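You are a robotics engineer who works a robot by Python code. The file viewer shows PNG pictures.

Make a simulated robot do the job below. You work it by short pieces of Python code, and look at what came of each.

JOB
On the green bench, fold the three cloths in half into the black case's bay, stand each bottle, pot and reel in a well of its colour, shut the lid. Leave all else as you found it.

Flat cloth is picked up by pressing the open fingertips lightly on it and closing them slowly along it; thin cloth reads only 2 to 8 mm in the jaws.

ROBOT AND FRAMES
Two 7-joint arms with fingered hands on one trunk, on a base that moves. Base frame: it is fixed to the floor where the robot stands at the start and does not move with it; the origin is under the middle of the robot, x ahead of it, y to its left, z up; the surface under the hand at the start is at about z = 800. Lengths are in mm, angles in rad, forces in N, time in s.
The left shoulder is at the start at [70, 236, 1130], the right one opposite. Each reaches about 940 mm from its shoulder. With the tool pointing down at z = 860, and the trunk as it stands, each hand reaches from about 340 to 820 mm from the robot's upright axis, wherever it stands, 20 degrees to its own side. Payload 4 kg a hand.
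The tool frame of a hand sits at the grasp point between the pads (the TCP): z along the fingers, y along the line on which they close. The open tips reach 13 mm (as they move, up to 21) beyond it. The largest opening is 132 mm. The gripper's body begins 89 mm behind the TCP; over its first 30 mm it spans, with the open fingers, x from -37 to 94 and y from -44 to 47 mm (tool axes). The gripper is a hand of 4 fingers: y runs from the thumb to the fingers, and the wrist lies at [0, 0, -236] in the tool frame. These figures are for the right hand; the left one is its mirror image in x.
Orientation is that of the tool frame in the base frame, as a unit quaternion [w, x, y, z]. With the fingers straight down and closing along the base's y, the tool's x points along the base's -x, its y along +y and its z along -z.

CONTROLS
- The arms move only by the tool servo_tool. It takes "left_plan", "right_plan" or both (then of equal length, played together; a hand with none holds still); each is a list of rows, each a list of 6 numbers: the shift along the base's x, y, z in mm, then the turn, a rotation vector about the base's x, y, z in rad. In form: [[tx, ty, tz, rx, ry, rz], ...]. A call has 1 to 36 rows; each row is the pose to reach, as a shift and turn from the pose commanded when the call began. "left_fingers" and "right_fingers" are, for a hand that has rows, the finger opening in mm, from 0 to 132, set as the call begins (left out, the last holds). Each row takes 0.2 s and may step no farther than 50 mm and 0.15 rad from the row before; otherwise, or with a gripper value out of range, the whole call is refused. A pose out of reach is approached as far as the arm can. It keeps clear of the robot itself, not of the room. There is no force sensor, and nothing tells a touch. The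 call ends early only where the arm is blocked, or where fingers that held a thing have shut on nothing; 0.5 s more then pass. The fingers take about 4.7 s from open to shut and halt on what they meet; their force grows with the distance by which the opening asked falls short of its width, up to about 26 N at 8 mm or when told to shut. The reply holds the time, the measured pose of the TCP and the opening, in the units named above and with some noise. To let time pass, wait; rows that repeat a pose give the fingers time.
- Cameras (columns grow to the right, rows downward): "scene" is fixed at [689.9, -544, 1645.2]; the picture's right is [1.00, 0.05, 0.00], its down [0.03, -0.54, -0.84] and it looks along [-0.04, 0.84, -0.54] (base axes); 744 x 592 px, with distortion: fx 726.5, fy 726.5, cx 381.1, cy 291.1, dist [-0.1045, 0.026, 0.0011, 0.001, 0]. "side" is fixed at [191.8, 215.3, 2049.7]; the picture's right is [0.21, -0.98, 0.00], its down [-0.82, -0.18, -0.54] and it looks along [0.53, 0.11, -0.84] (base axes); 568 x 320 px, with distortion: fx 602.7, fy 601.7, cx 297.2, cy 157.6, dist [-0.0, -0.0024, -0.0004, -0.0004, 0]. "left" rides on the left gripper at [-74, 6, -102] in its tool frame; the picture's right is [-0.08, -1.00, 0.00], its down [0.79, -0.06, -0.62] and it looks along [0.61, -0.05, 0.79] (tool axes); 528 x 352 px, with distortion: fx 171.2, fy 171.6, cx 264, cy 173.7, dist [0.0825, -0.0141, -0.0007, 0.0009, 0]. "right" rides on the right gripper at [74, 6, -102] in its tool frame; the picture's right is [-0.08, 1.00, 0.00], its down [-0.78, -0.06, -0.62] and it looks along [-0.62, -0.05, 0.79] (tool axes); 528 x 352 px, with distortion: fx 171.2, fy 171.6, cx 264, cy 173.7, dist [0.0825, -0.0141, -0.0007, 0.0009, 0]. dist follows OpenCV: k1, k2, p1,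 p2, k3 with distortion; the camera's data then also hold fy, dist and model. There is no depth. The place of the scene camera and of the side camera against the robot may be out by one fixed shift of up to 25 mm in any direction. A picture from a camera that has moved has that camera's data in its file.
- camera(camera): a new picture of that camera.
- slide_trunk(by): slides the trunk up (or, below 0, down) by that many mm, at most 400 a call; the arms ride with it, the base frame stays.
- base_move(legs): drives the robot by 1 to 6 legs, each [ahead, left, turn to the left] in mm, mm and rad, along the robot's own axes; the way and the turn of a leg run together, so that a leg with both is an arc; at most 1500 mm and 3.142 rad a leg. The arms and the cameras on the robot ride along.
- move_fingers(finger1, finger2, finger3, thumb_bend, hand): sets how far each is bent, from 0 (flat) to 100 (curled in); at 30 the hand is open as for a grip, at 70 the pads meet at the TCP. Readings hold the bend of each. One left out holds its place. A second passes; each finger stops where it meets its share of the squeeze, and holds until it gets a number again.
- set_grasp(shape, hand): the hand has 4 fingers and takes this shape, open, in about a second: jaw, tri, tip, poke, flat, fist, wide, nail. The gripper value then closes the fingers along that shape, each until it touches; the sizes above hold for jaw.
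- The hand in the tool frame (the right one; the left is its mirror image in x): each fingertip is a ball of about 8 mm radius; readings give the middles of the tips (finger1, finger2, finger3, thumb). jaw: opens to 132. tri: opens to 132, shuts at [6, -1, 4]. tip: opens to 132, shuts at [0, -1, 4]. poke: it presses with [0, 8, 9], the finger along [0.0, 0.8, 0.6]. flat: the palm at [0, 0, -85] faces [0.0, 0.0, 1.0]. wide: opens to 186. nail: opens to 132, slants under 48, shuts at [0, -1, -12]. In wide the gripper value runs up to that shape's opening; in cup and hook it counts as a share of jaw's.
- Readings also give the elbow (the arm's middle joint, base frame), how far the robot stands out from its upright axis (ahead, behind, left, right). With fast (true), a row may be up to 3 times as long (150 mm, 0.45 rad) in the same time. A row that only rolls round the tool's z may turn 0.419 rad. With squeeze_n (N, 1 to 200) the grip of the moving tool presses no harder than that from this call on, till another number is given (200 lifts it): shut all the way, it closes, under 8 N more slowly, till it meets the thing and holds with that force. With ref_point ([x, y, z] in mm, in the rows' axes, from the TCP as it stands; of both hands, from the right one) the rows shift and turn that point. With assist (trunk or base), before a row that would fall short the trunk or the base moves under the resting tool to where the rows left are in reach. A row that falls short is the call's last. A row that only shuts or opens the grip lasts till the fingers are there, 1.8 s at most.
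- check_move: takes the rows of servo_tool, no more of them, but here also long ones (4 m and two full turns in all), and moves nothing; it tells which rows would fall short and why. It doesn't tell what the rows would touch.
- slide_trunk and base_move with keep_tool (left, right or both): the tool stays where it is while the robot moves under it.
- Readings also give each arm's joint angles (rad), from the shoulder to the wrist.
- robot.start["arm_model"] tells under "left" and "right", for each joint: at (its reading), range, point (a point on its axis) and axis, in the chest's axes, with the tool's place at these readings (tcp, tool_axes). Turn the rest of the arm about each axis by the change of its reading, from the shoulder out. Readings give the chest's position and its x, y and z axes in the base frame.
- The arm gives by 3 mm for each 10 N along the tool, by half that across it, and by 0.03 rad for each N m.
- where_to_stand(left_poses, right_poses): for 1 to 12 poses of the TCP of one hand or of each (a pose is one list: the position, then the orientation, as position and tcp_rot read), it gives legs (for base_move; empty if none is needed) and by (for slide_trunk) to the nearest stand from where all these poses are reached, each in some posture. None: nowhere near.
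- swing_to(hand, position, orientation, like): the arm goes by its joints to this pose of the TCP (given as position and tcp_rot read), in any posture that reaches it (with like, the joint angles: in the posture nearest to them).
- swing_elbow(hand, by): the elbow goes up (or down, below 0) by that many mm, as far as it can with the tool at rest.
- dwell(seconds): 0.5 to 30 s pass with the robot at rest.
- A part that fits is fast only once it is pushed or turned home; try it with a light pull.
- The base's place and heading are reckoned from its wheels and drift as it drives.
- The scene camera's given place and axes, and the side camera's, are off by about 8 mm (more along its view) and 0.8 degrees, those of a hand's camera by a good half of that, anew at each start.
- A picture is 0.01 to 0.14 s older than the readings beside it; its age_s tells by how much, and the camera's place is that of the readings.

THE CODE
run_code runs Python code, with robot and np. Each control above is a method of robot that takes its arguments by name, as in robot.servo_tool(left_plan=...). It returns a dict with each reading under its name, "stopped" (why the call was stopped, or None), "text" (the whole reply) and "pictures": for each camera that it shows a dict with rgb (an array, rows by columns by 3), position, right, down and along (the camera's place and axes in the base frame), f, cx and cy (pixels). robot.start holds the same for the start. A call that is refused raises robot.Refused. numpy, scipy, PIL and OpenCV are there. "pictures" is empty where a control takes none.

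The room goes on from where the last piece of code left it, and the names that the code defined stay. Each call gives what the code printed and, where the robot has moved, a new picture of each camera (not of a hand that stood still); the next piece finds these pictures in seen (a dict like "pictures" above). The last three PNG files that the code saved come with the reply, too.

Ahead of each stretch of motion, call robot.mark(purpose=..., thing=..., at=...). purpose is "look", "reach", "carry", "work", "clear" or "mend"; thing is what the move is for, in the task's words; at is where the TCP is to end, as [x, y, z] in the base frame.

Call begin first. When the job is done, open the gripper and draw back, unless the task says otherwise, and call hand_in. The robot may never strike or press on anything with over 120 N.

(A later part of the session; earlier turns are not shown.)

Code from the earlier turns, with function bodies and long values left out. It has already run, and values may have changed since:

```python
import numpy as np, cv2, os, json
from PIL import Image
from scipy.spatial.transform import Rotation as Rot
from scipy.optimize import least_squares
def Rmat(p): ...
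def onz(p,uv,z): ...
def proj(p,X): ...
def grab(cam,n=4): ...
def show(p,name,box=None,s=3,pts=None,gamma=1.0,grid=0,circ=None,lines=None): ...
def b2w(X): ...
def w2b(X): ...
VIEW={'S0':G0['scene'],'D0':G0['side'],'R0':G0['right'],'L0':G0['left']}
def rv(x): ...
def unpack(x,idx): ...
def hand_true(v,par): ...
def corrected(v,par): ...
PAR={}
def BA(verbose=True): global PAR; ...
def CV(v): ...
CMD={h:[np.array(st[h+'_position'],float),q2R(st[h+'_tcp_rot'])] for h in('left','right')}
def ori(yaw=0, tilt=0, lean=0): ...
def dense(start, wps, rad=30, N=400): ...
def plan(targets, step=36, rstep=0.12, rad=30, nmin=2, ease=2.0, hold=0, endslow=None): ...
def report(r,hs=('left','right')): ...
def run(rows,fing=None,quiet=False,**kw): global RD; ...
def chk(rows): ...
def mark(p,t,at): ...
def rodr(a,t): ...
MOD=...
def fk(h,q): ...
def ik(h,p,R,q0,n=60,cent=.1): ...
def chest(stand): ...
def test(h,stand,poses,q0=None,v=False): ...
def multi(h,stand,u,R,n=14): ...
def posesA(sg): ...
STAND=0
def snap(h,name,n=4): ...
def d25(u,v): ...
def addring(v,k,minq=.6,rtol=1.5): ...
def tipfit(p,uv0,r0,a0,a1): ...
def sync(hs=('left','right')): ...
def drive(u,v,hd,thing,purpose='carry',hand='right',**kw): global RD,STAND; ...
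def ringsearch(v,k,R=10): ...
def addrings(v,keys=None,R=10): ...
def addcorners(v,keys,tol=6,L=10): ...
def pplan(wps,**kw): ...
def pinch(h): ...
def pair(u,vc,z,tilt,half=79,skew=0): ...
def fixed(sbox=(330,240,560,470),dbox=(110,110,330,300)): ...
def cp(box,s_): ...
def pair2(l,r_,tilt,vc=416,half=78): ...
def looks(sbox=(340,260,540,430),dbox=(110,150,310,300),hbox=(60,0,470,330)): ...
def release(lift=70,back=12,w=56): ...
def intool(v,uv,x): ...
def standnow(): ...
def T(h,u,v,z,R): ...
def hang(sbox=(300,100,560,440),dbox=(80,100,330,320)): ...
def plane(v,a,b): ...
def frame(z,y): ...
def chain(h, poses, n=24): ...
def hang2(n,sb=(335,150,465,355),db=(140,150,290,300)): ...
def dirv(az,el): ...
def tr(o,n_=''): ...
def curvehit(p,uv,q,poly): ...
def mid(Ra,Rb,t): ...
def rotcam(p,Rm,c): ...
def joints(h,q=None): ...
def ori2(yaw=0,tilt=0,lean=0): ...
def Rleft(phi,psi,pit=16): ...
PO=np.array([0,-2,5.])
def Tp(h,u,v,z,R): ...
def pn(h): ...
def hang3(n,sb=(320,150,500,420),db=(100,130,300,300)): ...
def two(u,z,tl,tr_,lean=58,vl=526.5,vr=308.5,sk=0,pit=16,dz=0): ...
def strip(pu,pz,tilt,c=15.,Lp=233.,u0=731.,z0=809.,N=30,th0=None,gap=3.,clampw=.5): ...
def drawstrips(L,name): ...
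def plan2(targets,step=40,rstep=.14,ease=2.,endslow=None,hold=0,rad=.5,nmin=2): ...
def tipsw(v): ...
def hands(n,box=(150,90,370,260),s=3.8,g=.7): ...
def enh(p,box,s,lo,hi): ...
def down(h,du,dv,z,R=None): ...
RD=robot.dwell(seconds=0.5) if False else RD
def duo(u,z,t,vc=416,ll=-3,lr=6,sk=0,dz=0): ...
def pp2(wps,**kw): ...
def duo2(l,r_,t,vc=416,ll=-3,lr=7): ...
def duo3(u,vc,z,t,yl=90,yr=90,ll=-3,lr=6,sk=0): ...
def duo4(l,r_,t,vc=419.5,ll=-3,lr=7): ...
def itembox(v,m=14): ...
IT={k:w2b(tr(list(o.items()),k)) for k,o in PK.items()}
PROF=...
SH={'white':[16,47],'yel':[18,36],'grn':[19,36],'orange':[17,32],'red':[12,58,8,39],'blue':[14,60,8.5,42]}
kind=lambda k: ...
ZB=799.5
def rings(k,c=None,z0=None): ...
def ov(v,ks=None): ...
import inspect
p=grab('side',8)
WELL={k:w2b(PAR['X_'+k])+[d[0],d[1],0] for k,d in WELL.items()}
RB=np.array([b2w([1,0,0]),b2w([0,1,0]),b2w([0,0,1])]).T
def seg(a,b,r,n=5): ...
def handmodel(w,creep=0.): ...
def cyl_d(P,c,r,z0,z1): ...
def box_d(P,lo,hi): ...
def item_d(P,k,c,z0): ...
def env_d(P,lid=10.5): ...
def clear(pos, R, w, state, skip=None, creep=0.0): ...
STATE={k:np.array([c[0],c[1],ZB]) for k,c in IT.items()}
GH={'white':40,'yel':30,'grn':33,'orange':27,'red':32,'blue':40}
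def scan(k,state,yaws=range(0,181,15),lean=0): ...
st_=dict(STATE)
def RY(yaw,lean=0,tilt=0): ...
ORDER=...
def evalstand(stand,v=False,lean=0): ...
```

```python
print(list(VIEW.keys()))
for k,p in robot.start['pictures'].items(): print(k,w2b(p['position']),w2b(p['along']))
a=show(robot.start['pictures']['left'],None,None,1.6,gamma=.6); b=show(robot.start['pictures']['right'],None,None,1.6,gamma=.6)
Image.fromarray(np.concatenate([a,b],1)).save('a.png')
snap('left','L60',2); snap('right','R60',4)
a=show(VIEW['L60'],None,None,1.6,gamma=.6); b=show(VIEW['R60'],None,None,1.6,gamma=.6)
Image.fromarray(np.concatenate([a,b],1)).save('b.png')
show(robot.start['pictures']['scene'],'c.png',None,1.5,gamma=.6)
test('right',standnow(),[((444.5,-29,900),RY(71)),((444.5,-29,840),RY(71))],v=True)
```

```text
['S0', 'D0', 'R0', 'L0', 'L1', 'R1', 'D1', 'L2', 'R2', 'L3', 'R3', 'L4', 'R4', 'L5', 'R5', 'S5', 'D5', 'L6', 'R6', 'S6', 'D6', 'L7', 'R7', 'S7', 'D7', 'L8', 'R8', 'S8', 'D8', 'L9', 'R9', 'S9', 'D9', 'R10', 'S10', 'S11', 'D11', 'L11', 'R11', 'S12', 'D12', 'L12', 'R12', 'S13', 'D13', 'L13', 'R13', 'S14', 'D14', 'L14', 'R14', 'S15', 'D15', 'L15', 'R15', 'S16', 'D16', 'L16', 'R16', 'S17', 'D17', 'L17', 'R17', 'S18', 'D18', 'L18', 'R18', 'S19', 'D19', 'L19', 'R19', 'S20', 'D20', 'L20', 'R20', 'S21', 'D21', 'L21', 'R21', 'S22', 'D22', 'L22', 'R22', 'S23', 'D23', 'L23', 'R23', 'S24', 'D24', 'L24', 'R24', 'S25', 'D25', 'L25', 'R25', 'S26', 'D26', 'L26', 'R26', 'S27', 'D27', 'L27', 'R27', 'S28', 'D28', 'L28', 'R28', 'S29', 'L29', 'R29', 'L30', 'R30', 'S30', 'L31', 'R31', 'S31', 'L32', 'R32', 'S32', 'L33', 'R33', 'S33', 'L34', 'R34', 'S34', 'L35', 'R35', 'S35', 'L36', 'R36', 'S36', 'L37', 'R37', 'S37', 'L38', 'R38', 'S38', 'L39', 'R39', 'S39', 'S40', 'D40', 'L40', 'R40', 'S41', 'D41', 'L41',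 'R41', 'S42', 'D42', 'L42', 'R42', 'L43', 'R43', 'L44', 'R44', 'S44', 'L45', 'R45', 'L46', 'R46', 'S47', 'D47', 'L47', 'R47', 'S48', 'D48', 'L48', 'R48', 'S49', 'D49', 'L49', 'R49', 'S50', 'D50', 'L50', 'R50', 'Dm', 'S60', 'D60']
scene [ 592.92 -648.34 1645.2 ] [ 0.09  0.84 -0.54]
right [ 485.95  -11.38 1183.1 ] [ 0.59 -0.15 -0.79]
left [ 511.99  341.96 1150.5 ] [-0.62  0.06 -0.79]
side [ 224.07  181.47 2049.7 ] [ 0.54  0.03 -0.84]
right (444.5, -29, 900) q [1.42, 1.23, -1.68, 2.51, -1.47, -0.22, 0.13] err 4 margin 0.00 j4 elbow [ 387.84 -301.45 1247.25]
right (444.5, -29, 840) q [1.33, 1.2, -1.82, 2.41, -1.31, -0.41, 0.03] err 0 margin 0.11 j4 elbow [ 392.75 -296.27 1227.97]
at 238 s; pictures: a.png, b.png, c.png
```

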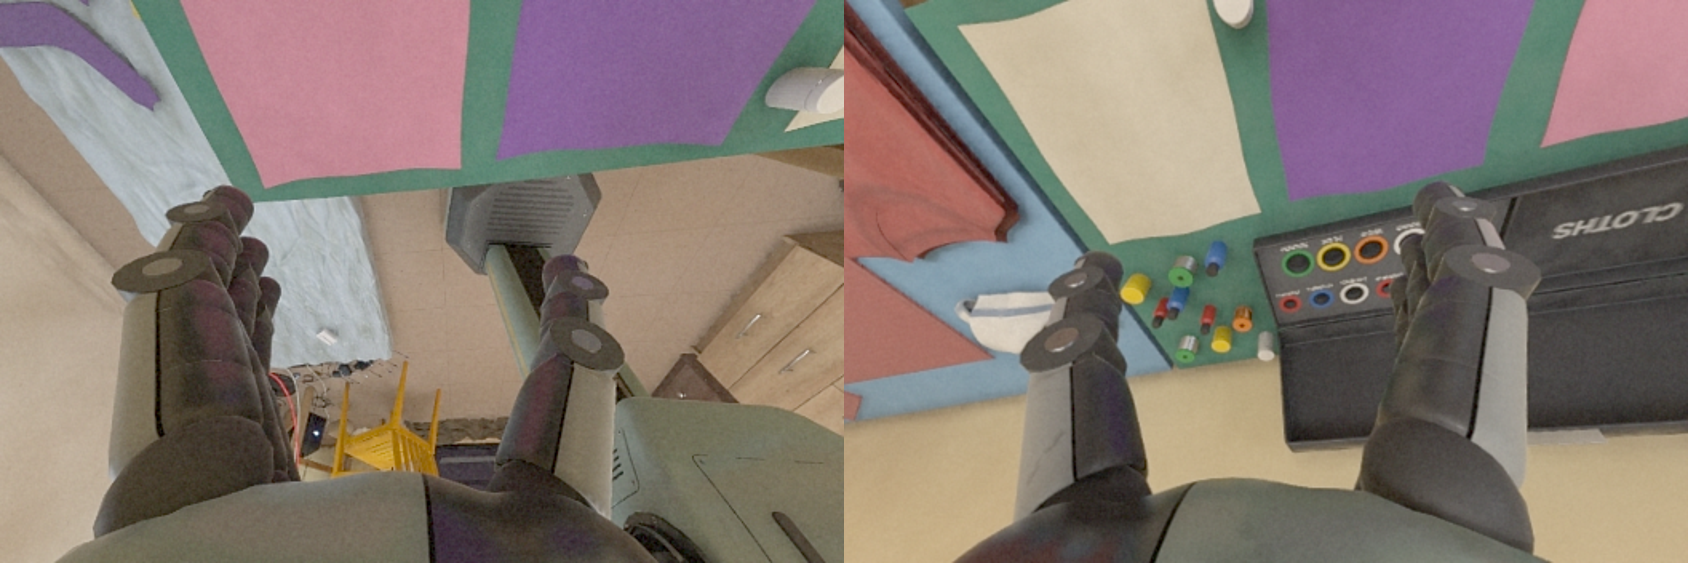

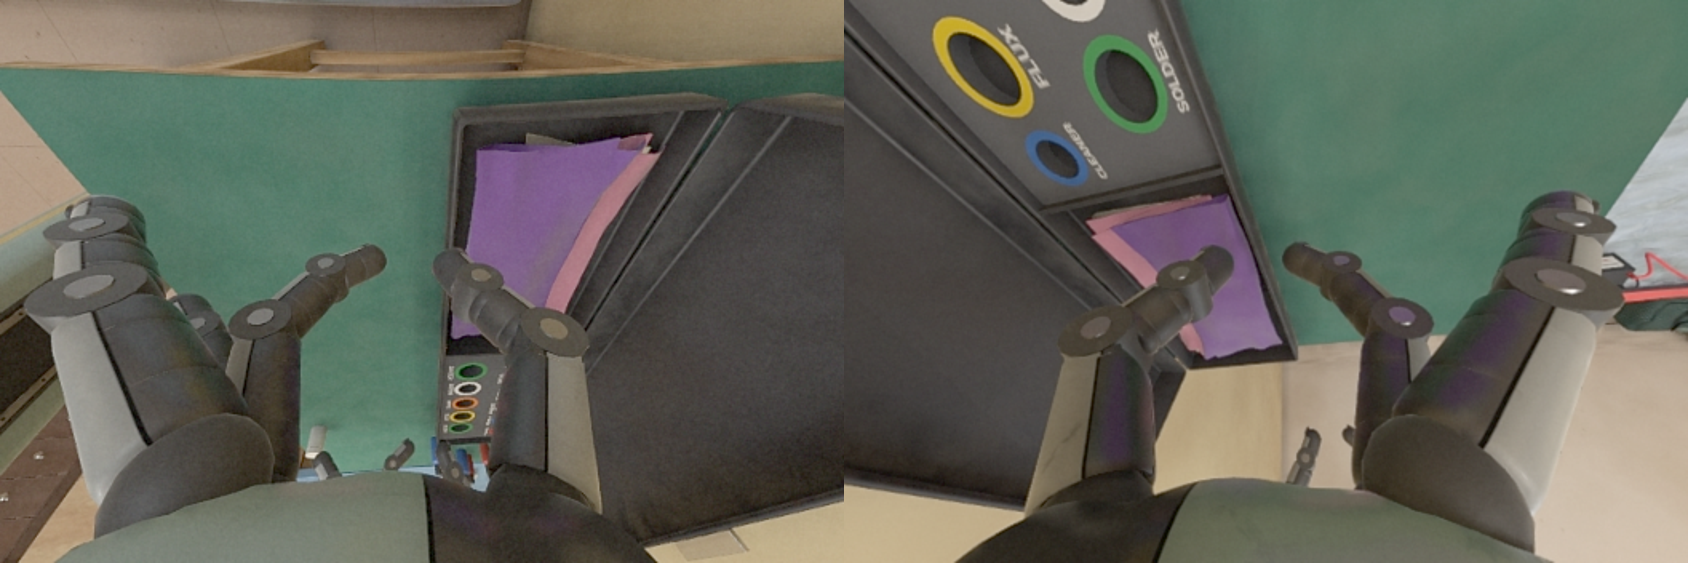

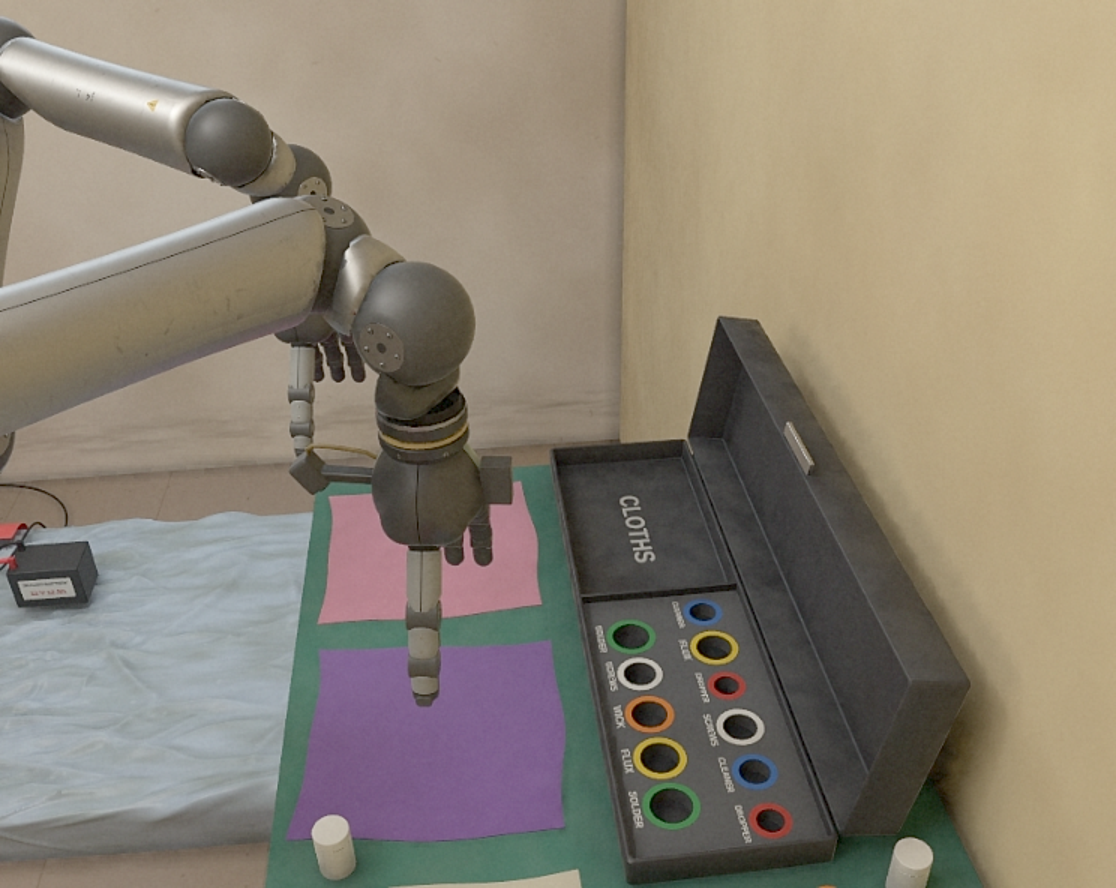

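```python
for k,p in VIEW.items():
    if p['cam'] in('left','right'):
        c=w2b(p['position'])
        if c[0]<440 or c[1]>590 : print(k,c.round(),w2b(p['along']),p['stand'])
show(VIEW['L0'],'a.png',(260,90,400,200),7,gamma=.6,grid=10)
show(VIEW['L60'],'b.png',(100,0,420,70),4,gamma=.6,grid=20)
```

```text
L11 [688. 680. 949.] [ 0.21 -0.92  0.32] 1
L12 [689. 680. 949.] [ 0.21 -0.92  0.32] 1
L13 [688. 681. 949.] [ 0.21 -0.92  0.32] 1
L14 [689. 680. 949.] [ 0.21 -0.92  0.32] 1
L15 [689. 680. 949.] [ 0.21 -0.92  0.32] 1
L16 [689. 680. 949.] [ 0.21 -0.92  0.32] 1
L24 [ 708.  624. 1172.] [ 0.19 -0.81 -0.56] 1
L25 [ 798.  630. 1004.] [ 0.15 -0.81 -0.57] 1
L26 [750. 623. 947.] [ 0.11 -0.76 -0.64] 1
L27 [761. 622. 945.] [ 0.11 -0.76 -0.65] 1
L28 [ 698.  627. 1031.] [ 0.13 -0.7  -0.7 ] 1
L29 [533. 611. 942.] [ 0.03 -0.66 -0.75] 1
L30 [537. 611. 912.] [ 0.04 -0.66 -0.75] 1
L31 [524. 608. 921.] [ 0.05 -0.66 -0.75] 1
L32 [537. 607. 912.] [ 0.04 -0.65 -0.76] 1
L33 [538. 607. 913.] [ 0.05 -0.65 -0.76] 1
L34 [516. 607. 916.] [ 0.04 -0.65 -0.76] 1
L35 [525. 606. 912.] [ 0.04 -0.65 -0.75] 1
L36 [525. 606. 912.] [ 0.04 -0.66 -0.75] 1
L37 [525. 607. 921.] [ 0.04 -0.65 -0.76] 1
L38 [527. 605. 912.] [ 0.04 -0.65 -0.76] 1
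L39 [526. 605. 957.] [ 0.04 -0.65 -0.75] 1
L40 [ 807.  609. 1076.] [ 0.23 -0.67 -0.7 ] 1
L41 [744. 606. 950.] [ 0.07 -0.65 -0.75] 1
L47 [ 805.  608. 1092.] [ 0.18 -0.67 -0.72] 1
L48 [731. 607. 951.] [ 0.08 -0.66 -0.75] 1
L49 [707. 607. 947.] [ 0.1  -0.66 -0.75] 1
L50 [ 645.  612. 1047.] [ 0.04 -0.66 -0.75] 1
L60 [ 645.  612. 1047.] [ 0.04 -0.66 -0.75] 1
at 238 s; pictures: a.png, b.png
```

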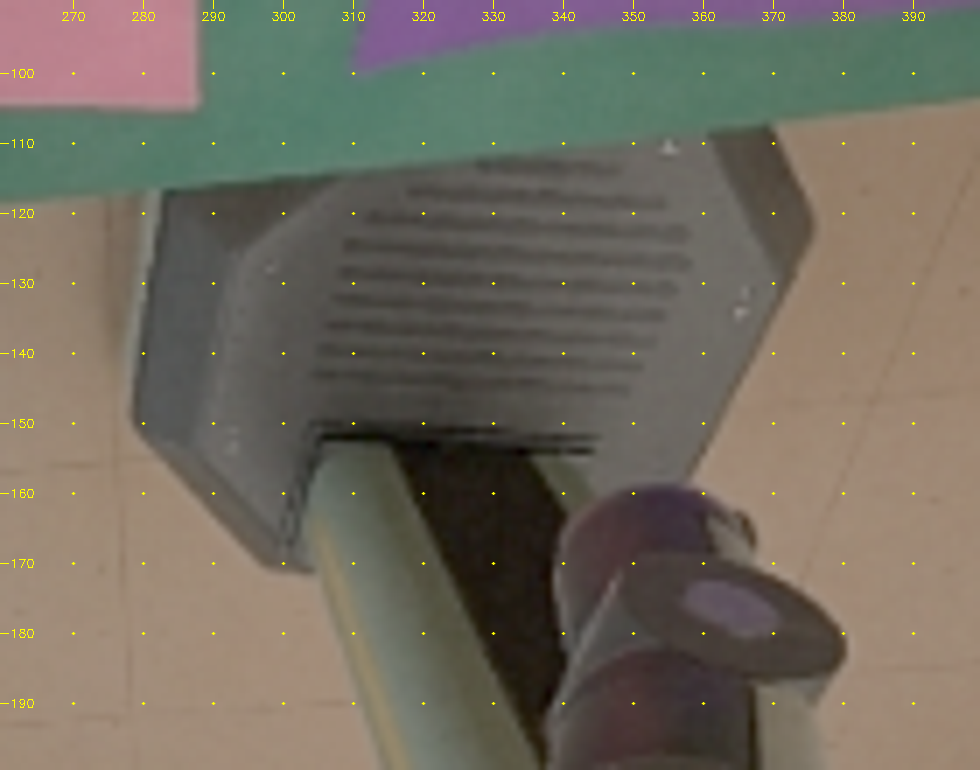

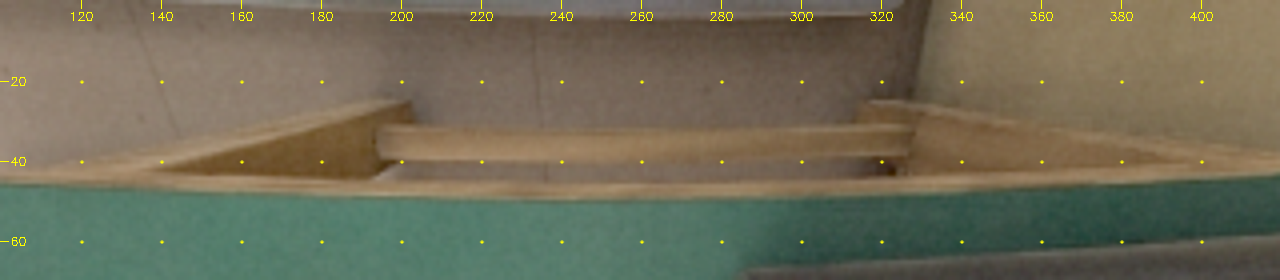

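```python
p=CV('L60')
for uv in [(203,25),(194,25),(203,32),(314,27),(317,25),(324,25)]: print(uv,w2b(onz(p,uv,0)))
for z in (100,150,200,250): print(z,w2b(onz(p,(194,35),z)),w2b(onz(p,(328,35),z)))
p=CV('L0')
for uv in [(279,150),(298,170),(282,117),(375,122),(369,108),(293,126),(288,152),(371,129),(305,151),(345,153)]:
    print(uv,[onz(p,uv,z)[:2].round().tolist() for z in (50,150,250,300)])
show(VIEW['L11'],'a.png',None,2.5,gamma=.6)
show(VIEW['S60'],'b.png',(0,470,260,592),4,gamma=.6,grid=20)
```

```text
(203, 25) [433.16 570.98   0.  ]
(194, 25) [394.15 570.26   0.  ]
(203, 32) [427.18 548.28   0.  ]
(314, 27) [933.3  562.33   0.  ]
(317, 25) [945.63 568.54   0.  ]
(324, 25) [977.79 567.66   0.  ]
100 [409.36 544.77 100.  ] [971.43 540.88 100.  ]
150 [421.88 548.37 150.  ] [954.34 544.69 150.  ]
200 [434.39 551.97 200.  ] [937.24 548.49 200.  ]
250 [446.91 555.57 250.  ] [920.14 552.3  250.  ]
(279, 150) [[-186.0, 246.0], [-128.0, 261.0], [-70.0, 276.0], [-41.0, 284.0]]
(298, 170) [[-358.0, 69.0], [-285.0, 100.0], [-212.0, 131.0], [-175.0, 147.0]]
(282, 117) [[57.0, 259.0], [93.0, 273.0], [129.0, 287.0], [147.0, 294.0]]
(375, 122) [[59.0, -345.0], [95.0, -276.0], [130.0, -207.0], [148.0, -173.0]]
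(369, 108) [[143.0, -266.0], [171.0, -204.0], [199.0, -143.0], [213.0, -112.0]]
(293, 126) [[3.0, 177.0], [44.0, 198.0], [84.0, 220.0], [105.0, 231.0]]
(288, 152) [[-198.0, 177.0], [-139.0, 198.0], [-80.0, 220.0], [-51.0, 230.0]]
(371, 129) [[12.0, -342.0], [52.0, -274.0], [92.0, -205.0], [112.0, -171.0]]
(305, 151) [[-181.0, 53.0], [-124.0, 85.0], [-66.0, 118.0], [-38.0, 134.0]]
(345, 153) [[-179.0, -244.0], [-122.0, -184.0], [-65.0, -125.0], [-36.0, -95.0]]
at 238 s; pictures: a.png, b.png
```

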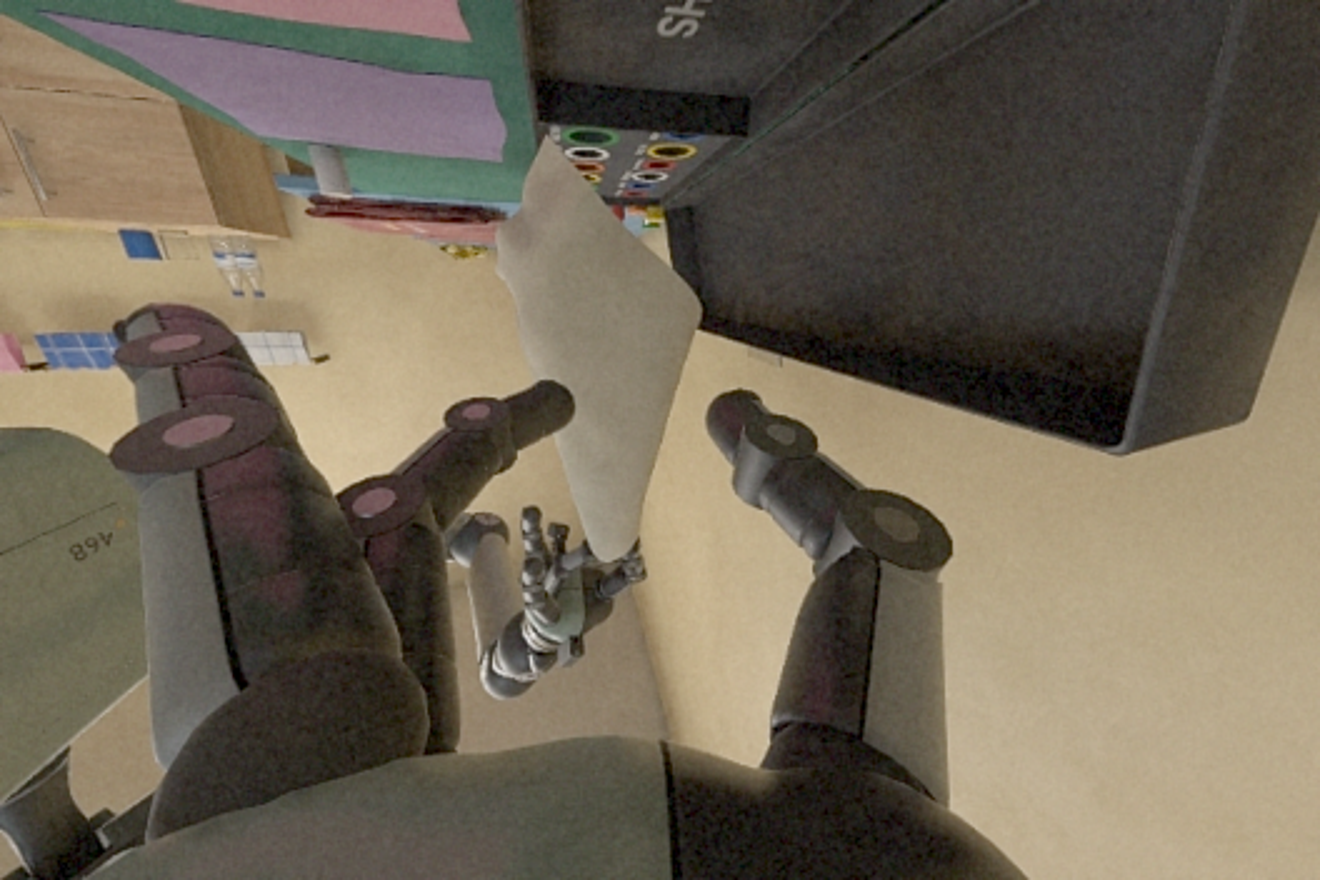

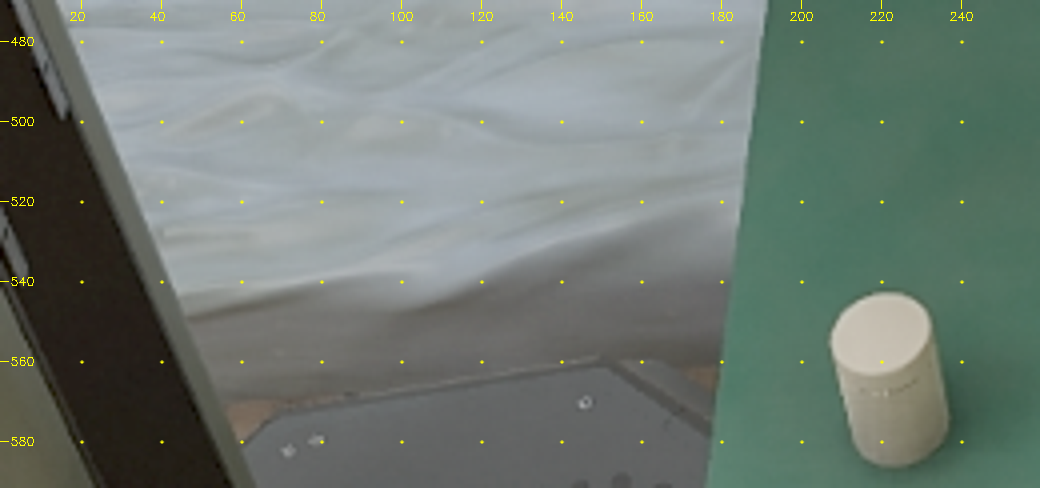

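```python
ims=[]
for v in ['L24','L25','L28','L26','L60','L39']:
    p=CV(v); uv=proj(p,b2w([413,531,110])); box=(uv[0]-35,uv[1]-25,uv[0]+35,uv[1]+25); box=[int(b) for b in box]
    ln=[proj(p,b2w([[423,531,z],[423,400,z]])) for z in(95,125)]
    ims.append(show(p,None,box,7,gamma=.55,pts=[ln[0][0],ln[0][1]]))
Image.fromarray(np.concatenate([np.concatenate(ims[:3],1),np.concatenate(ims[3:],1)],0)).save('a.png')
```

```text
Traceback (most recent call last):
  File "code131", line 6, in <module>
    Image.fromarray(np.concatenate([np.concatenate(ims[:3],1),np.concatenate(ims[3:],1)],0)).save('a.png')
                                    ~~~~~~~~~~~~~~^^^^^^^^^^^
ValueError: all the input array dimensions except for the concatenation axis must match exactly, but along dimension 0, the array at index 0 has size 350 and the array at index 2 has size 343
at 238 s; pictures: none, as the robot has not moved
```

```python
def tile(ims,nc,name):
    H=max(i.shape[0] for i in ims); W=max(i.shape[1] for i in ims); nr=-(-len(ims)//nc); o=np.zeros((nr*H,nc*W,3),np.uint8)
    for j,i in enumerate(ims): o[j//nc*H:j//nc*H+i.shape[0],j%nc*W:j%nc*W+i.shape[1]]=i
    Image.fromarray(o).save(name)
tile(ims,3,'a.png')
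```

```text
at 238 s; pictures: a.png
```

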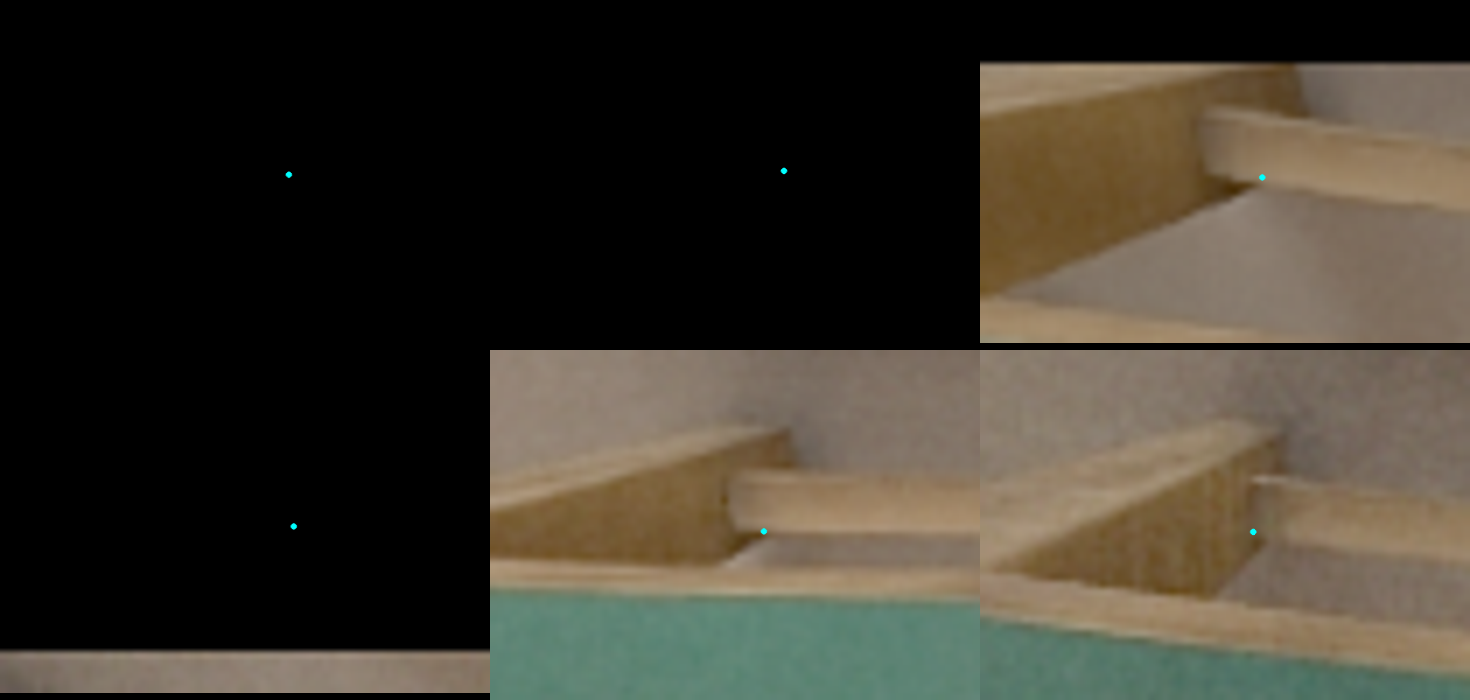

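```python
R=RY(72); c=IT['white1']
rows=plan2({'right':[Tp('right',470,5,905,R),Tp('right',c[0],c[1],872,R)]},step=42)
r=chk(rows)
if 'short' not in r['text'].split('\n')[0] or True:
    print(np.round(rows['right'][:,:3]))
```

```text
12 every row is in reach
right fingertips at the last pose, as now bent (base frame): [[336.0, 34.0, 889.0], [422.0, 44.0, 872.0], [342.0, 79.0, 889.0], [461.0, 38.0, 874.0]]
[[  -4.   -8.   -1.]
 [ -17.  -34.   -5.]
 [ -33.  -67.   -9.]
 [ -50. -101.  -14.]
 [ -67. -135.  -18.]
 [ -83. -168.  -23.]
 [-100. -202.  -28.]
 [-117. -236.  -34.]
 [-133. -269.  -41.]
 [-150. -302.  -51.]
 [-161. -322.  -67.]
 [-164. -329.  -73.]]
at 238 s; pictures: scene, side
```

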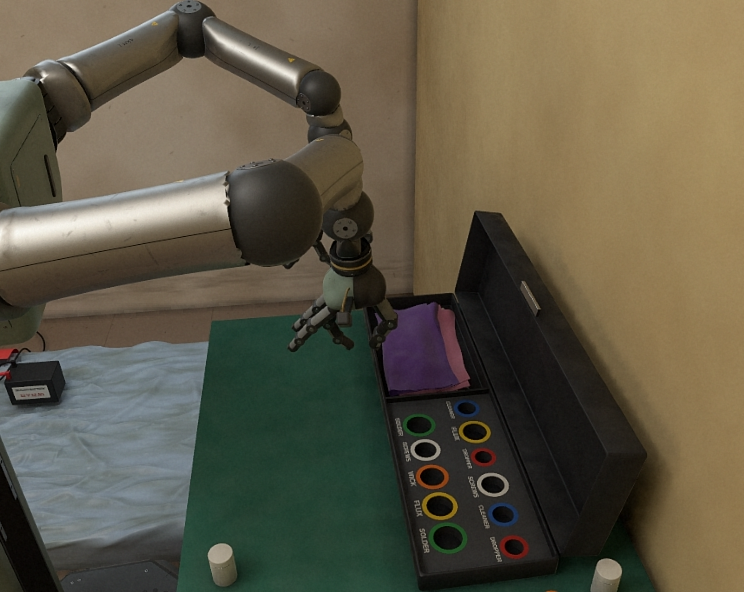

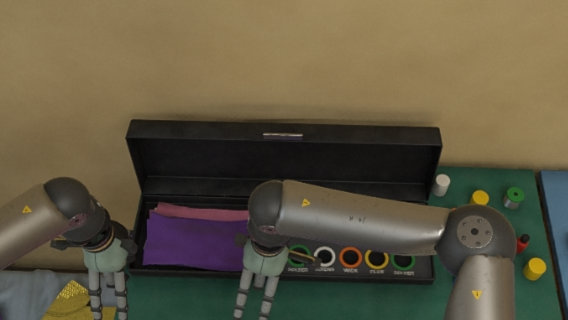

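```python
mark('reach','white pot',Tp('right',c[0],c[1],ZB+GH['white'],R)[0])
r=run(rows,{'right':46})
print(r['right_fingertips'],r['right_joint angles'],r['chest position'])
snap('right','R61',6)
show(VIEW['R61'],'a.png',(190,70,340,220),7,gamma=.8,grid=20,lines=ov('R61',['white1']))
```

```text
t 241.0 rows 12
right uvz [441.29 -31.63 878.  ] err [-0.13 -0.9   0.6 ] rot [-0.67 -2.75  1.77] w 46.1 bend [2.0, 56.0, 0.0, 56.0]
[[23.0, 102.3, -11.7], [-0.4, 30.8, 4.9], [-23.2, 102.7, -12.0], [0.0, -32.0, 2.5]] [1.71, 1.182, -2.105, 2.489, -1.274, -0.29, 0.094] [77.9, 239.5, 1272.3]
at 241 s; pictures: scene, right, side, a.png
```

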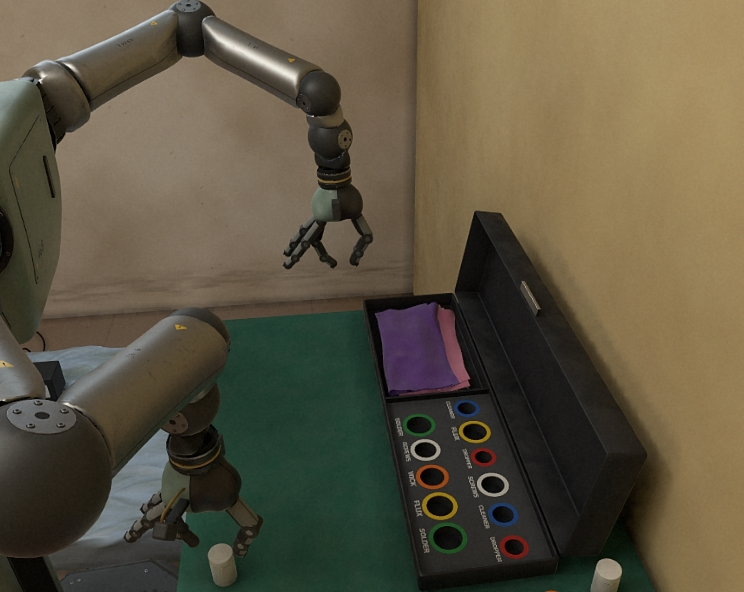

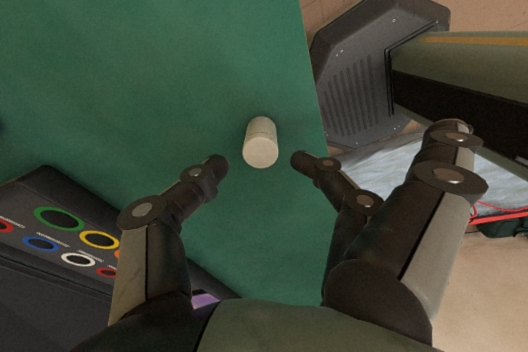

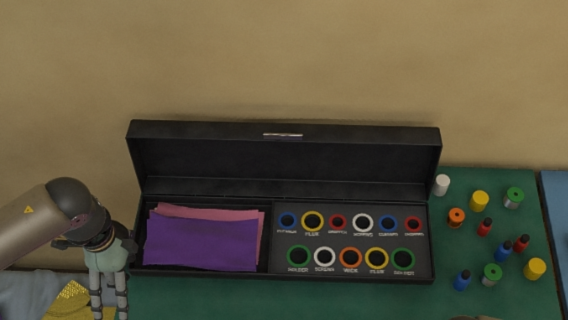

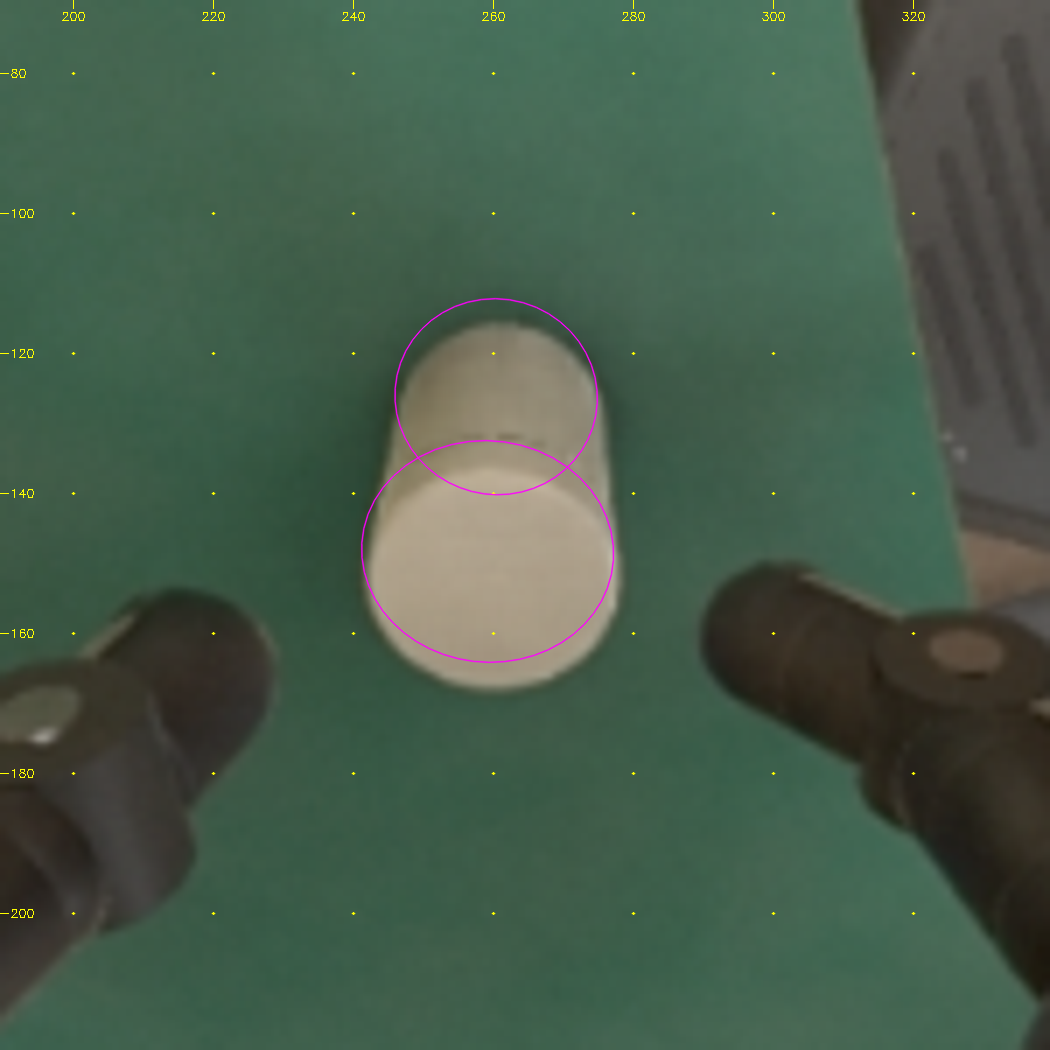

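```python
from scipy.ndimage import map_coordinates, gaussian_filter
def toolpose(v):
    Rc,t=hand_true(v,PAR); return Rc@VIEW[v]['Rt'],t
def camT(v):
    p=CV(v); Rt,t=toolpose(v); q=dict(p); q['position']=Rt.T@(p['position']-t); q['right'],q['down'],q['along']=Rmat(p)@Rt; return q
def sampc(p,uv):
    im=p.get('f32',p['rgb'].astype(np.float32)); return np.stack([map_coordinates(im[...,c],[uv[...,1],uv[...,0]],order=3,mode='nearest') for c in range(3)],-1)
def prep(p):
    if 'spl' not in p:
        from scipy.ndimage import spline_filter
        im=p.get('f32',p['rgb'].astype(np.float32)); p['spl']=[spline_filter(gaussian_filter(im[...,c].astype(float),.5),3) for c in range(3)]
    return p['spl']
def sampc(p,uv): return np.stack([map_coordinates(s,[uv[...,1],uv[...,0]],order=3,mode='nearest',prefilter=False) for s in prep(p)],-1)
def findedge(p,uv,n,win,pol=None,thr=3.):
    s=np.arange(-win-1.5,win+1.51,.25); C=sampc(p,uv[:,None]+n[:,None]*s[None,:,None]); G=np.gradient(C,.25,axis=1)
    g=np.linalg.norm(G,axis=2) if pol is None else np.maximum(0,np.einsum('ijk,ik->ij',G,pol))
    pk=np.zeros_like(g,bool); pk[:,1:-1]=(g[:,1:-1]>=g[:,:-2])&(g[:,1:-1]>g[:,2:]); pk[:,abs(s)>win]=False
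    sc=np.where(pk,np.sqrt(g)*np.exp(-.5*(s/win)**2),0); j=sc.argmax(1); i=np.arange(len(j)); ok=(sc[i,j]>0)&(g[i,j]>thr); j=np.clip(j,1,len(s)-2)
    a,b,c=g[i,j-1],g[i,j],g[i,j+1]; d=s[j]+.25*.5*(a-c)/np.minimum(a-2*b+c,-1e-9)
    H,W=p['rgb'].shape[:2]; ok&=(uv[:,0]>4)&(uv[:,0]<W-5)&(uv[:,1]>4)&(uv[:,1]<H-5)
    return np.where(ok,d,0),ok,b
def occl(o,X,S,pad=1.):
    # are points X hidden from o by spheres S (n,4)?
    d=X-o; L=np.linalg.norm(d,axis=1); d=d/L[:,None]; c=S[:,:3]-o; t=d@c.T; q=(c*c).sum(1)[None]-t*t
    return ((q<(S[:,3]+pad)**2)&(t>0)&(t<L[:,None])).any(1)
def cylocc(o,X,base,A,r,z0,z1,pad=0.):
    ts=np.linspace(0,1,260)[1:]; P=X[:,None]+(o-X)[:,None]*ts[None,:,None]*.6; Q=(P-base)@A
    return ((np.hypot(Q[...,0],Q[...,1])<r+pad)&(Q[...,2]>z0-pad)&(Q[...,2]<z1+pad)).any(1)
def fingersph(v):
    # spheres (tool frame) that cover the fingers in this view
    tp=VIEW[v]['tips']; w=tp[1,1]-tp[3,1]-16.5; cr=np.clip((102-tp[0,1])/24,0,1); S=handmodel(max(w,0),cr)[:60]
    S=np.array([S[i]*(1-t)+S[i+1]*t for i in range(59) if i%15!=14 for t in(0,.5)]); return S
CYL={'white':[(16,0,48.5)],'yel':[(18,0,37)],'grn':[(19,0,2),(16,2,40.5),(19,40.5,42.5)],'orange':[(17,0,2),(14,2,32),(17,32,34)],'red':[(12,0,39),(8,39,57.8)],'blue':[(14,0,48),(9,48,67)]}
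def axes(a):
    a=a/np.linalg.norm(a); e=np.cross([0,1.,.01],a); e/=np.linalg.norm(e); return np.array([e,np.cross(a,e),a]).T
def itempts(cyl,base,A,o,sel=None):
    oc=(o-base)@A; ph=np.arctan2(oc[1],oc[0]); X=[];Tn=[];tag=[]
    for i,(r,z0,z1) in enumerate(cyl):
        al=np.arccos(min(.999,r/np.hypot(*oc[:2])))
        a=ph+np.linspace(-np.pi,np.pi,48,endpoint=False); X+=list(np.c_[r*np.cos(a),r*np.sin(a),0*a+z1]); Tn+=list(np.c_[-np.sin(a),np.cos(a),0*a]); tag+=[(i,'top')]*48
        a=ph+np.linspace(-al,al,24); X+=list(np.c_[r*np.cos(a),r*np.sin(a),0*a+z0]); Tn+=list(np.c_[-np.sin(a),np.cos(a),0*a]); tag+=[(i,'bot')]*24
        if z1-z0>6:
            for sg in(-1,1):
                zz=np.linspace(z0+1.5,z1-1.5,10); X+=[[r*np.cos(ph+sg*al),r*np.sin(ph+sg*al),z] for z in zz]; Tn+=[[0,0,1]]*10; tag+=[(i,'side')]*10
    return base+np.array(X)@A.T,np.array(Tn)@A.T,tag
def normals(p,X,Tn):
    uv=proj(p,X); t=proj(p,X+.2*Tn)-uv; t/=np.linalg.norm(t,axis=1,keepdims=True); return uv,np.c_[t[:,1],-t[:,0]]
USE={}
def fititem(p,kd,base,up,sp=(5,5,.01),st=.001,S=None,shape=None,wins=(6,4,2.5,1.5,1.2),others=(),verbose=True,vert=None):
    # p: camera; base: bottom centre; up: axis; sp: prior sigma along axes(vert or up)
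    A0=axes(np.array(up,float)); B=A0 if vert is None else axes(np.array(vert,float)); o=p['position']; base=np.array(base,float); cyl0=np.array(CYL[kd],float); shape=shape or []
    def un(x):
        cyl=cyl0.copy()
        for (ids,s),d in zip(shape,x[5:]):
            for ij in ids: cyl[ij]+=d
        return cyl,base+B@x[:3],rv(A0@[x[3],x[4],0])@A0
    sig=np.r_[sp,st,st,[s for _,s in shape]]; x=np.zeros(len(sig))
    for win in wins:
        cyl,b,A=un(x); X,Tn,tag=itempts(cyl,b,A,o); vis=np.array([(kd not in USE) or (t in USE[kd]) for t in tag])
        for i,(r,z0,z1) in enumerate(cyl):
            oth=np.array([t[0]!=i for t in tag]); vis&=~(oth&cylocc(o,X,b,A,r,z0+.3,z1-.3,0))
        if S is not None: vis&=~occl(o,X,S,1.5)
        for (ob,oA,oc) in others:
            for r,z0,z1 in oc: vis&=~cylocc(o,X,ob,oA,r,z0,z1,1.5)
        uv,n=normals(p,X,Tn); d,ok,g=findedge(p,uv,n,win); ok&=vis; E=(uv+n*d[:,None])[ok]; n=n[ok]; wt=np.clip(g[ok]/12,.3,1)
        def res(x):
            cyl,b,A=un(x); return np.r_[((proj(p,itempts(cyl,b,A,o)[0][ok])-E)*n).sum(1)*wt/.35,x/sig]
        f=least_squares(res,x,loss='cauchy',f_scale=max(1,win/2),x_scale=np.minimum(sig,1)); x=f.x
    cyl,b,A=un(x); e=f.fun[:len(E)]*.35/wt; sd=np.sqrt(np.diag(np.linalg.pinv(f.jac.T@f.jac)))
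    if verbose: print(kd,'d',x[:3],'tilt deg',np.degrees(x[3:5]),'shape',x[5:],'sd',sd,'n',len(E),'med|e| %.2f'%np.median(abs(e)),'inl %.2f'%np.mean(abs(e)<.6))
    return dict(base=b,A=A,cyl=cyl,E=E,uv=proj(p,itempts(cyl,b,A,o)[0][vis]),x=x,e=e,tag=[t for t,k in zip(tag,ok) if k])
def dots(p,box,s,sets,gamma=.8):
    im=show(p,None,box,s,gamma=gamma,grid=20).copy()
    for uv,col in sets:
        for q in uv: cv2.circle(im,(int(((q[0]-int(box[0])+.5)*s-.5)*16),int(((q[1]-int(box[1])+.5)*s-.5)*16)),20,col,-1,cv2.LINE_AA,4)
    return im
def fittips(v):
    p=camT(v); prep(p); o=p['position']; out=[]; UV=[]
    for i,sg in((1,-1),(3,1)):
        c0=VIEW[v]['tips'][i]; x=np.zeros(3)
        def pts(x):
            c=c0+[x[0],x[1],0]; d=(c-o)/np.linalg.norm(c-o); e1=np.array([0,sg,0.])-d*d[1]*sg; e1/=np.linalg.norm(e1); e2=np.cross(d,e1); e2*=np.sign(e2[0]+e2[2])
            a=np.radians(np.linspace(-25,100,30)); N=np.cos(a)[:,None]*e1+np.sin(a)[:,None]*e2; return c+(8+x[2])*N,np.cross(d,N)
        for win in(4,2,1.5):
            uv,n=normals(p,*pts(x)); d,ok,g=findedge(p,uv,n,win); E=(uv+n*d[:,None])[ok]; n=n[ok]
            x=least_squares(lambda x:np.r_[((proj(p,pts(x)[0][ok])-E)*n).sum(1)/.3,x/[3,3,.5]],x,loss='cauchy').x
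        print('tip',i,c0,'offset x,y,r',x); out.append(c0+[x[0],x[1],0]); UV.append(proj(p,pts(x)[0]))
    return np.array(out),np.concatenate(UV)
v='R61'; p=camT(v); Rt,t=toolpose(v); print(p['position'],Rmat(p))
b0=Rt.T@(b2w([*IT['white1'][:2],ZB])-t); up=Rt.T@[0,0,1]; print(b0,up)
F=fititem(p,'white',b0,up,S=fingersph(v))
F2=fititem(p,'white',F['base'],up,sp=(5,5,10),shape=[([(0,2)],3)],S=fingersph(v))
F3=fititem(p,'white',F['base'],up,shape=[([(0,0)],3),([(0,2)],3)],S=fingersph(v))
print(F['base'],F2['base'],F3['base'])
tp,UV=fittips(v)
Image.fromarray(dots(p,(200,100,320,200),9,[(F3['uv'],(255,0,255)),(UV,(0,255,255))])).save('a.png')
```

```text
[  74.26    9.85 -103.44] [[-0.07  1.    0.  ]
 [-0.79 -0.06 -0.62]
 [-0.61 -0.05  0.79]]
[-2.28 -0.81 78.8 ] [-0. -0. -1.]
white d [3.84 0.39 0.  ] tilt deg [ 0.01 -0.  ] shape [] sd [0.09 0.09 0.01 0.   0.  ] n 89 med|e| 0.23 inl 0.98
white d [-1.24  0.15  3.57] tilt deg [ 0.01 -0.  ] shape [-1.21] sd [0.24 0.07 0.8  0.   0.   0.52] n 89 med|e| 0.09 inl 1.00
white d [ 0.37 -0.05  0.  ] tilt deg [0.01 0.  ] shape [ 0.33 -0.29] sd [0.18 0.07 0.01 0.   0.   0.07 0.34] n 89 med|e| 0.09 inl 1.00
[-6.12 -0.43 78.81] [-4.89 -0.28 75.24] [-6.49 -0.48 78.81]
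tip 1 [-0.4 30.8  4.9] offset x,y,r [0.64 0.48 0.04]
tip 3 [  0.  -32.    2.5] offset x,y,r [ 1.44 -0.87  1.34]
at 241 s; pictures: a.png
```

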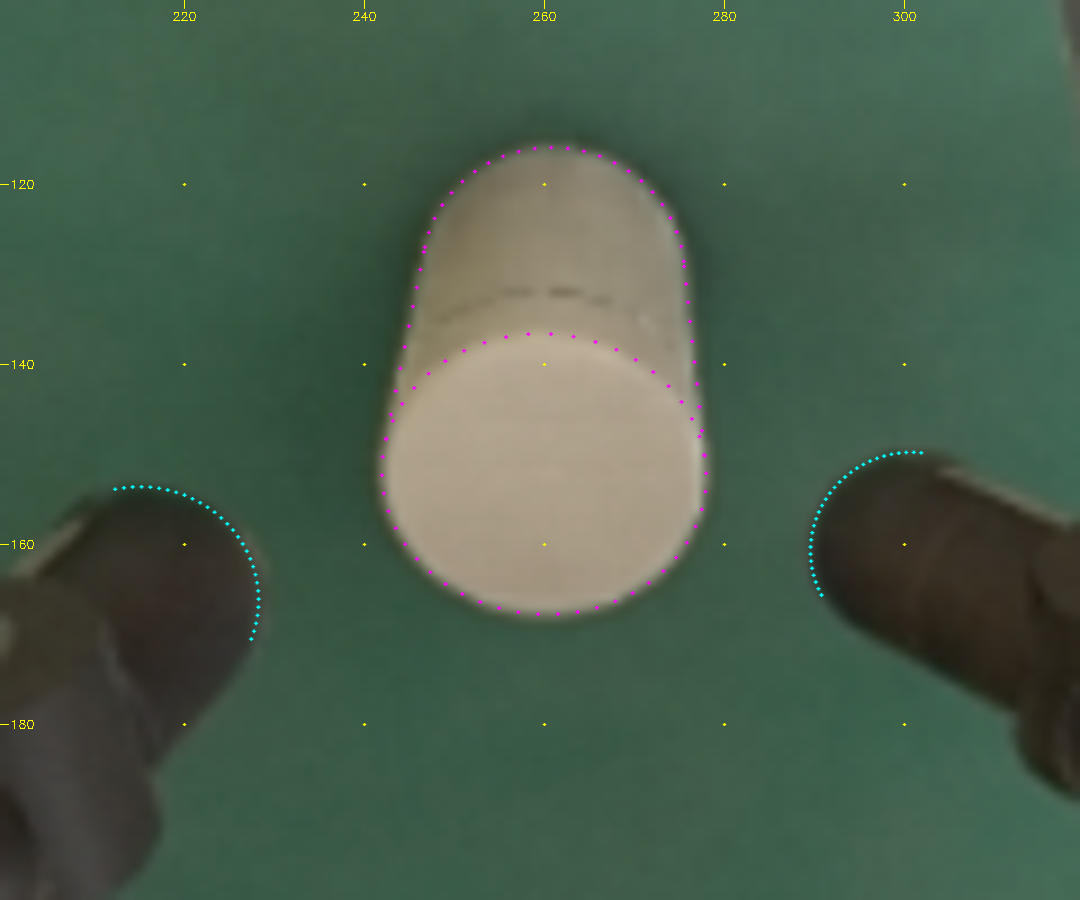

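```python
PIN=np.array([.7,-.25,4.])
NV=[61]
def rsnap(n=6):
    NV[0]+=1; v='R%d'%NV[0]; snap('right',v,n); return v
def cmderr(v): return VIEW[v]['tcp']-CMD['right'][0], Rot.from_matrix(VIEW[v]['Rt']@CMD['right'][1].T).as_rotvec()
print('pose err in picture',w2b(cmderr('R61')[0]),w2b(cmderr('R61')[1])*1e3)
CYL['white']=[(16.15,0,47.8)]; GH['white']=34
v='R61'; p=camT(v); Rt,t=toolpose(v)
F=fititem(p,'white',F['base'],up,sp=(5,5,3),S=fingersph(v)); print(F['base'])
dW=Rt@(F['base']+GH['white']*up-PIN); print('move',w2b(dW))
P0,R=CMD['right']; tgt=P0+dW
rows=plan2({'right':[(P0+dW*[1,1,.4],R),(tgt,R)]},step=16,ease=1.5)
mark('reach','white pot',tgt); run(rows)
v=rsnap(); p=camT(v); Rt,t=toolpose(v); up=Rt.T@[0,0,1]; print('err',w2b(cmderr(v)[0]))
F1=fititem(p,'white',PIN-GH['white']*up,up,sp=(3,3,2),S=fingersph(v)); off=F1['base']+GH['white']*up-PIN; print('offset at pinch',off)
ims=[dots(p,(200,100,320,200),6,[(F1['uv'],(255,0,255))])]
if np.hypot(*off[:2])<1.6:
    r=run({'right':np.zeros((1,6))},{'right':0},squeeze_n=8); print(r['right_fingertips'])
    v=rsnap(); p=camT(v); F2=fititem(p,'white',F1['base'],up,sp=(3,3,.3),st=.03,S=fingersph(v)); print(F2['base'],F2['A'][:,2],up)
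    ims.append(dots(p,(200,100,320,200),6,[(F2['uv'],(255,0,255))])); print(VIEW[v]['r']['right_fingertips'],VIEW[v]['r']['right_gripper_width'])
tile(ims,2,'a.png')
```

```text
pose err in picture [-0.2  -1.91  0.73] [0.41 1.24 2.81]
white d [-0.46  0.05  1.79] tilt deg [ 0.01 -0.  ] shape [] sd [0.18 0.07 0.33 0.   0.  ] n 89 med|e| 0.09 inl 1.00
[-5.66 -0.37 77.02]
move [  2.21   6.22 -39.  ]
t 243.1 rows 5
right uvz [443.45 -23.98 838.4 ] err [-0.17  0.54 -0.  ] rot [-0.    0.    1.77] w 46.1 bend [2.0, 56.0, 0.0, 56.0]
err [ 0.06 -0.51  0.22]
white d [-0.83  0.05  1.23] tilt deg [ 0.03 -0.03] shape [] sd [0.13 0.06 0.2  0.   0.  ] n 92 med|e| 0.10 inl 0.99
offset at pinch [ 0.83  0.05 -1.24]
t 244.8 rows 1
right uvz [443.44 -24.08 838.2 ] err [-0.19  0.44 -0.2 ] rot [-0.    0.    1.77] w 27.1 bend [11.0, 62.0, 11.0, 62.0]
[[22.6, 91.9, -4.8], [0.6, 21.9, 4.9], [-22.9, 91.4, -3.9], [-0.1, -23.5, 4.8]]
white d [-0.63 -0.19  0.42] tilt deg [ 0.27 -0.52] shape [] sd [0.13 0.09 0.2  0.   0.  ] n 90 med|e| 0.08 inl 0.98
[ 2.26 -0.41 36.34] [ 0.01 -0.   -1.  ] [-0.  0. -1.]
Traceback (most recent call last):
  File "code136", line 20, in <module>
    ims.append(dots(p,(200,100,320,200),6,[(F2['uv'],(255,0,255))])); print(VIEW[v]['r']['right_fingertips'],VIEW[v]['r']['right_gripper_width'])
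                                                                            ~~~~~~~~~~~~^^^^^^^^^^^^^^^^^^^^
KeyError: 'right_fingertips'
at 245 s; pictures: scene, right, side
```

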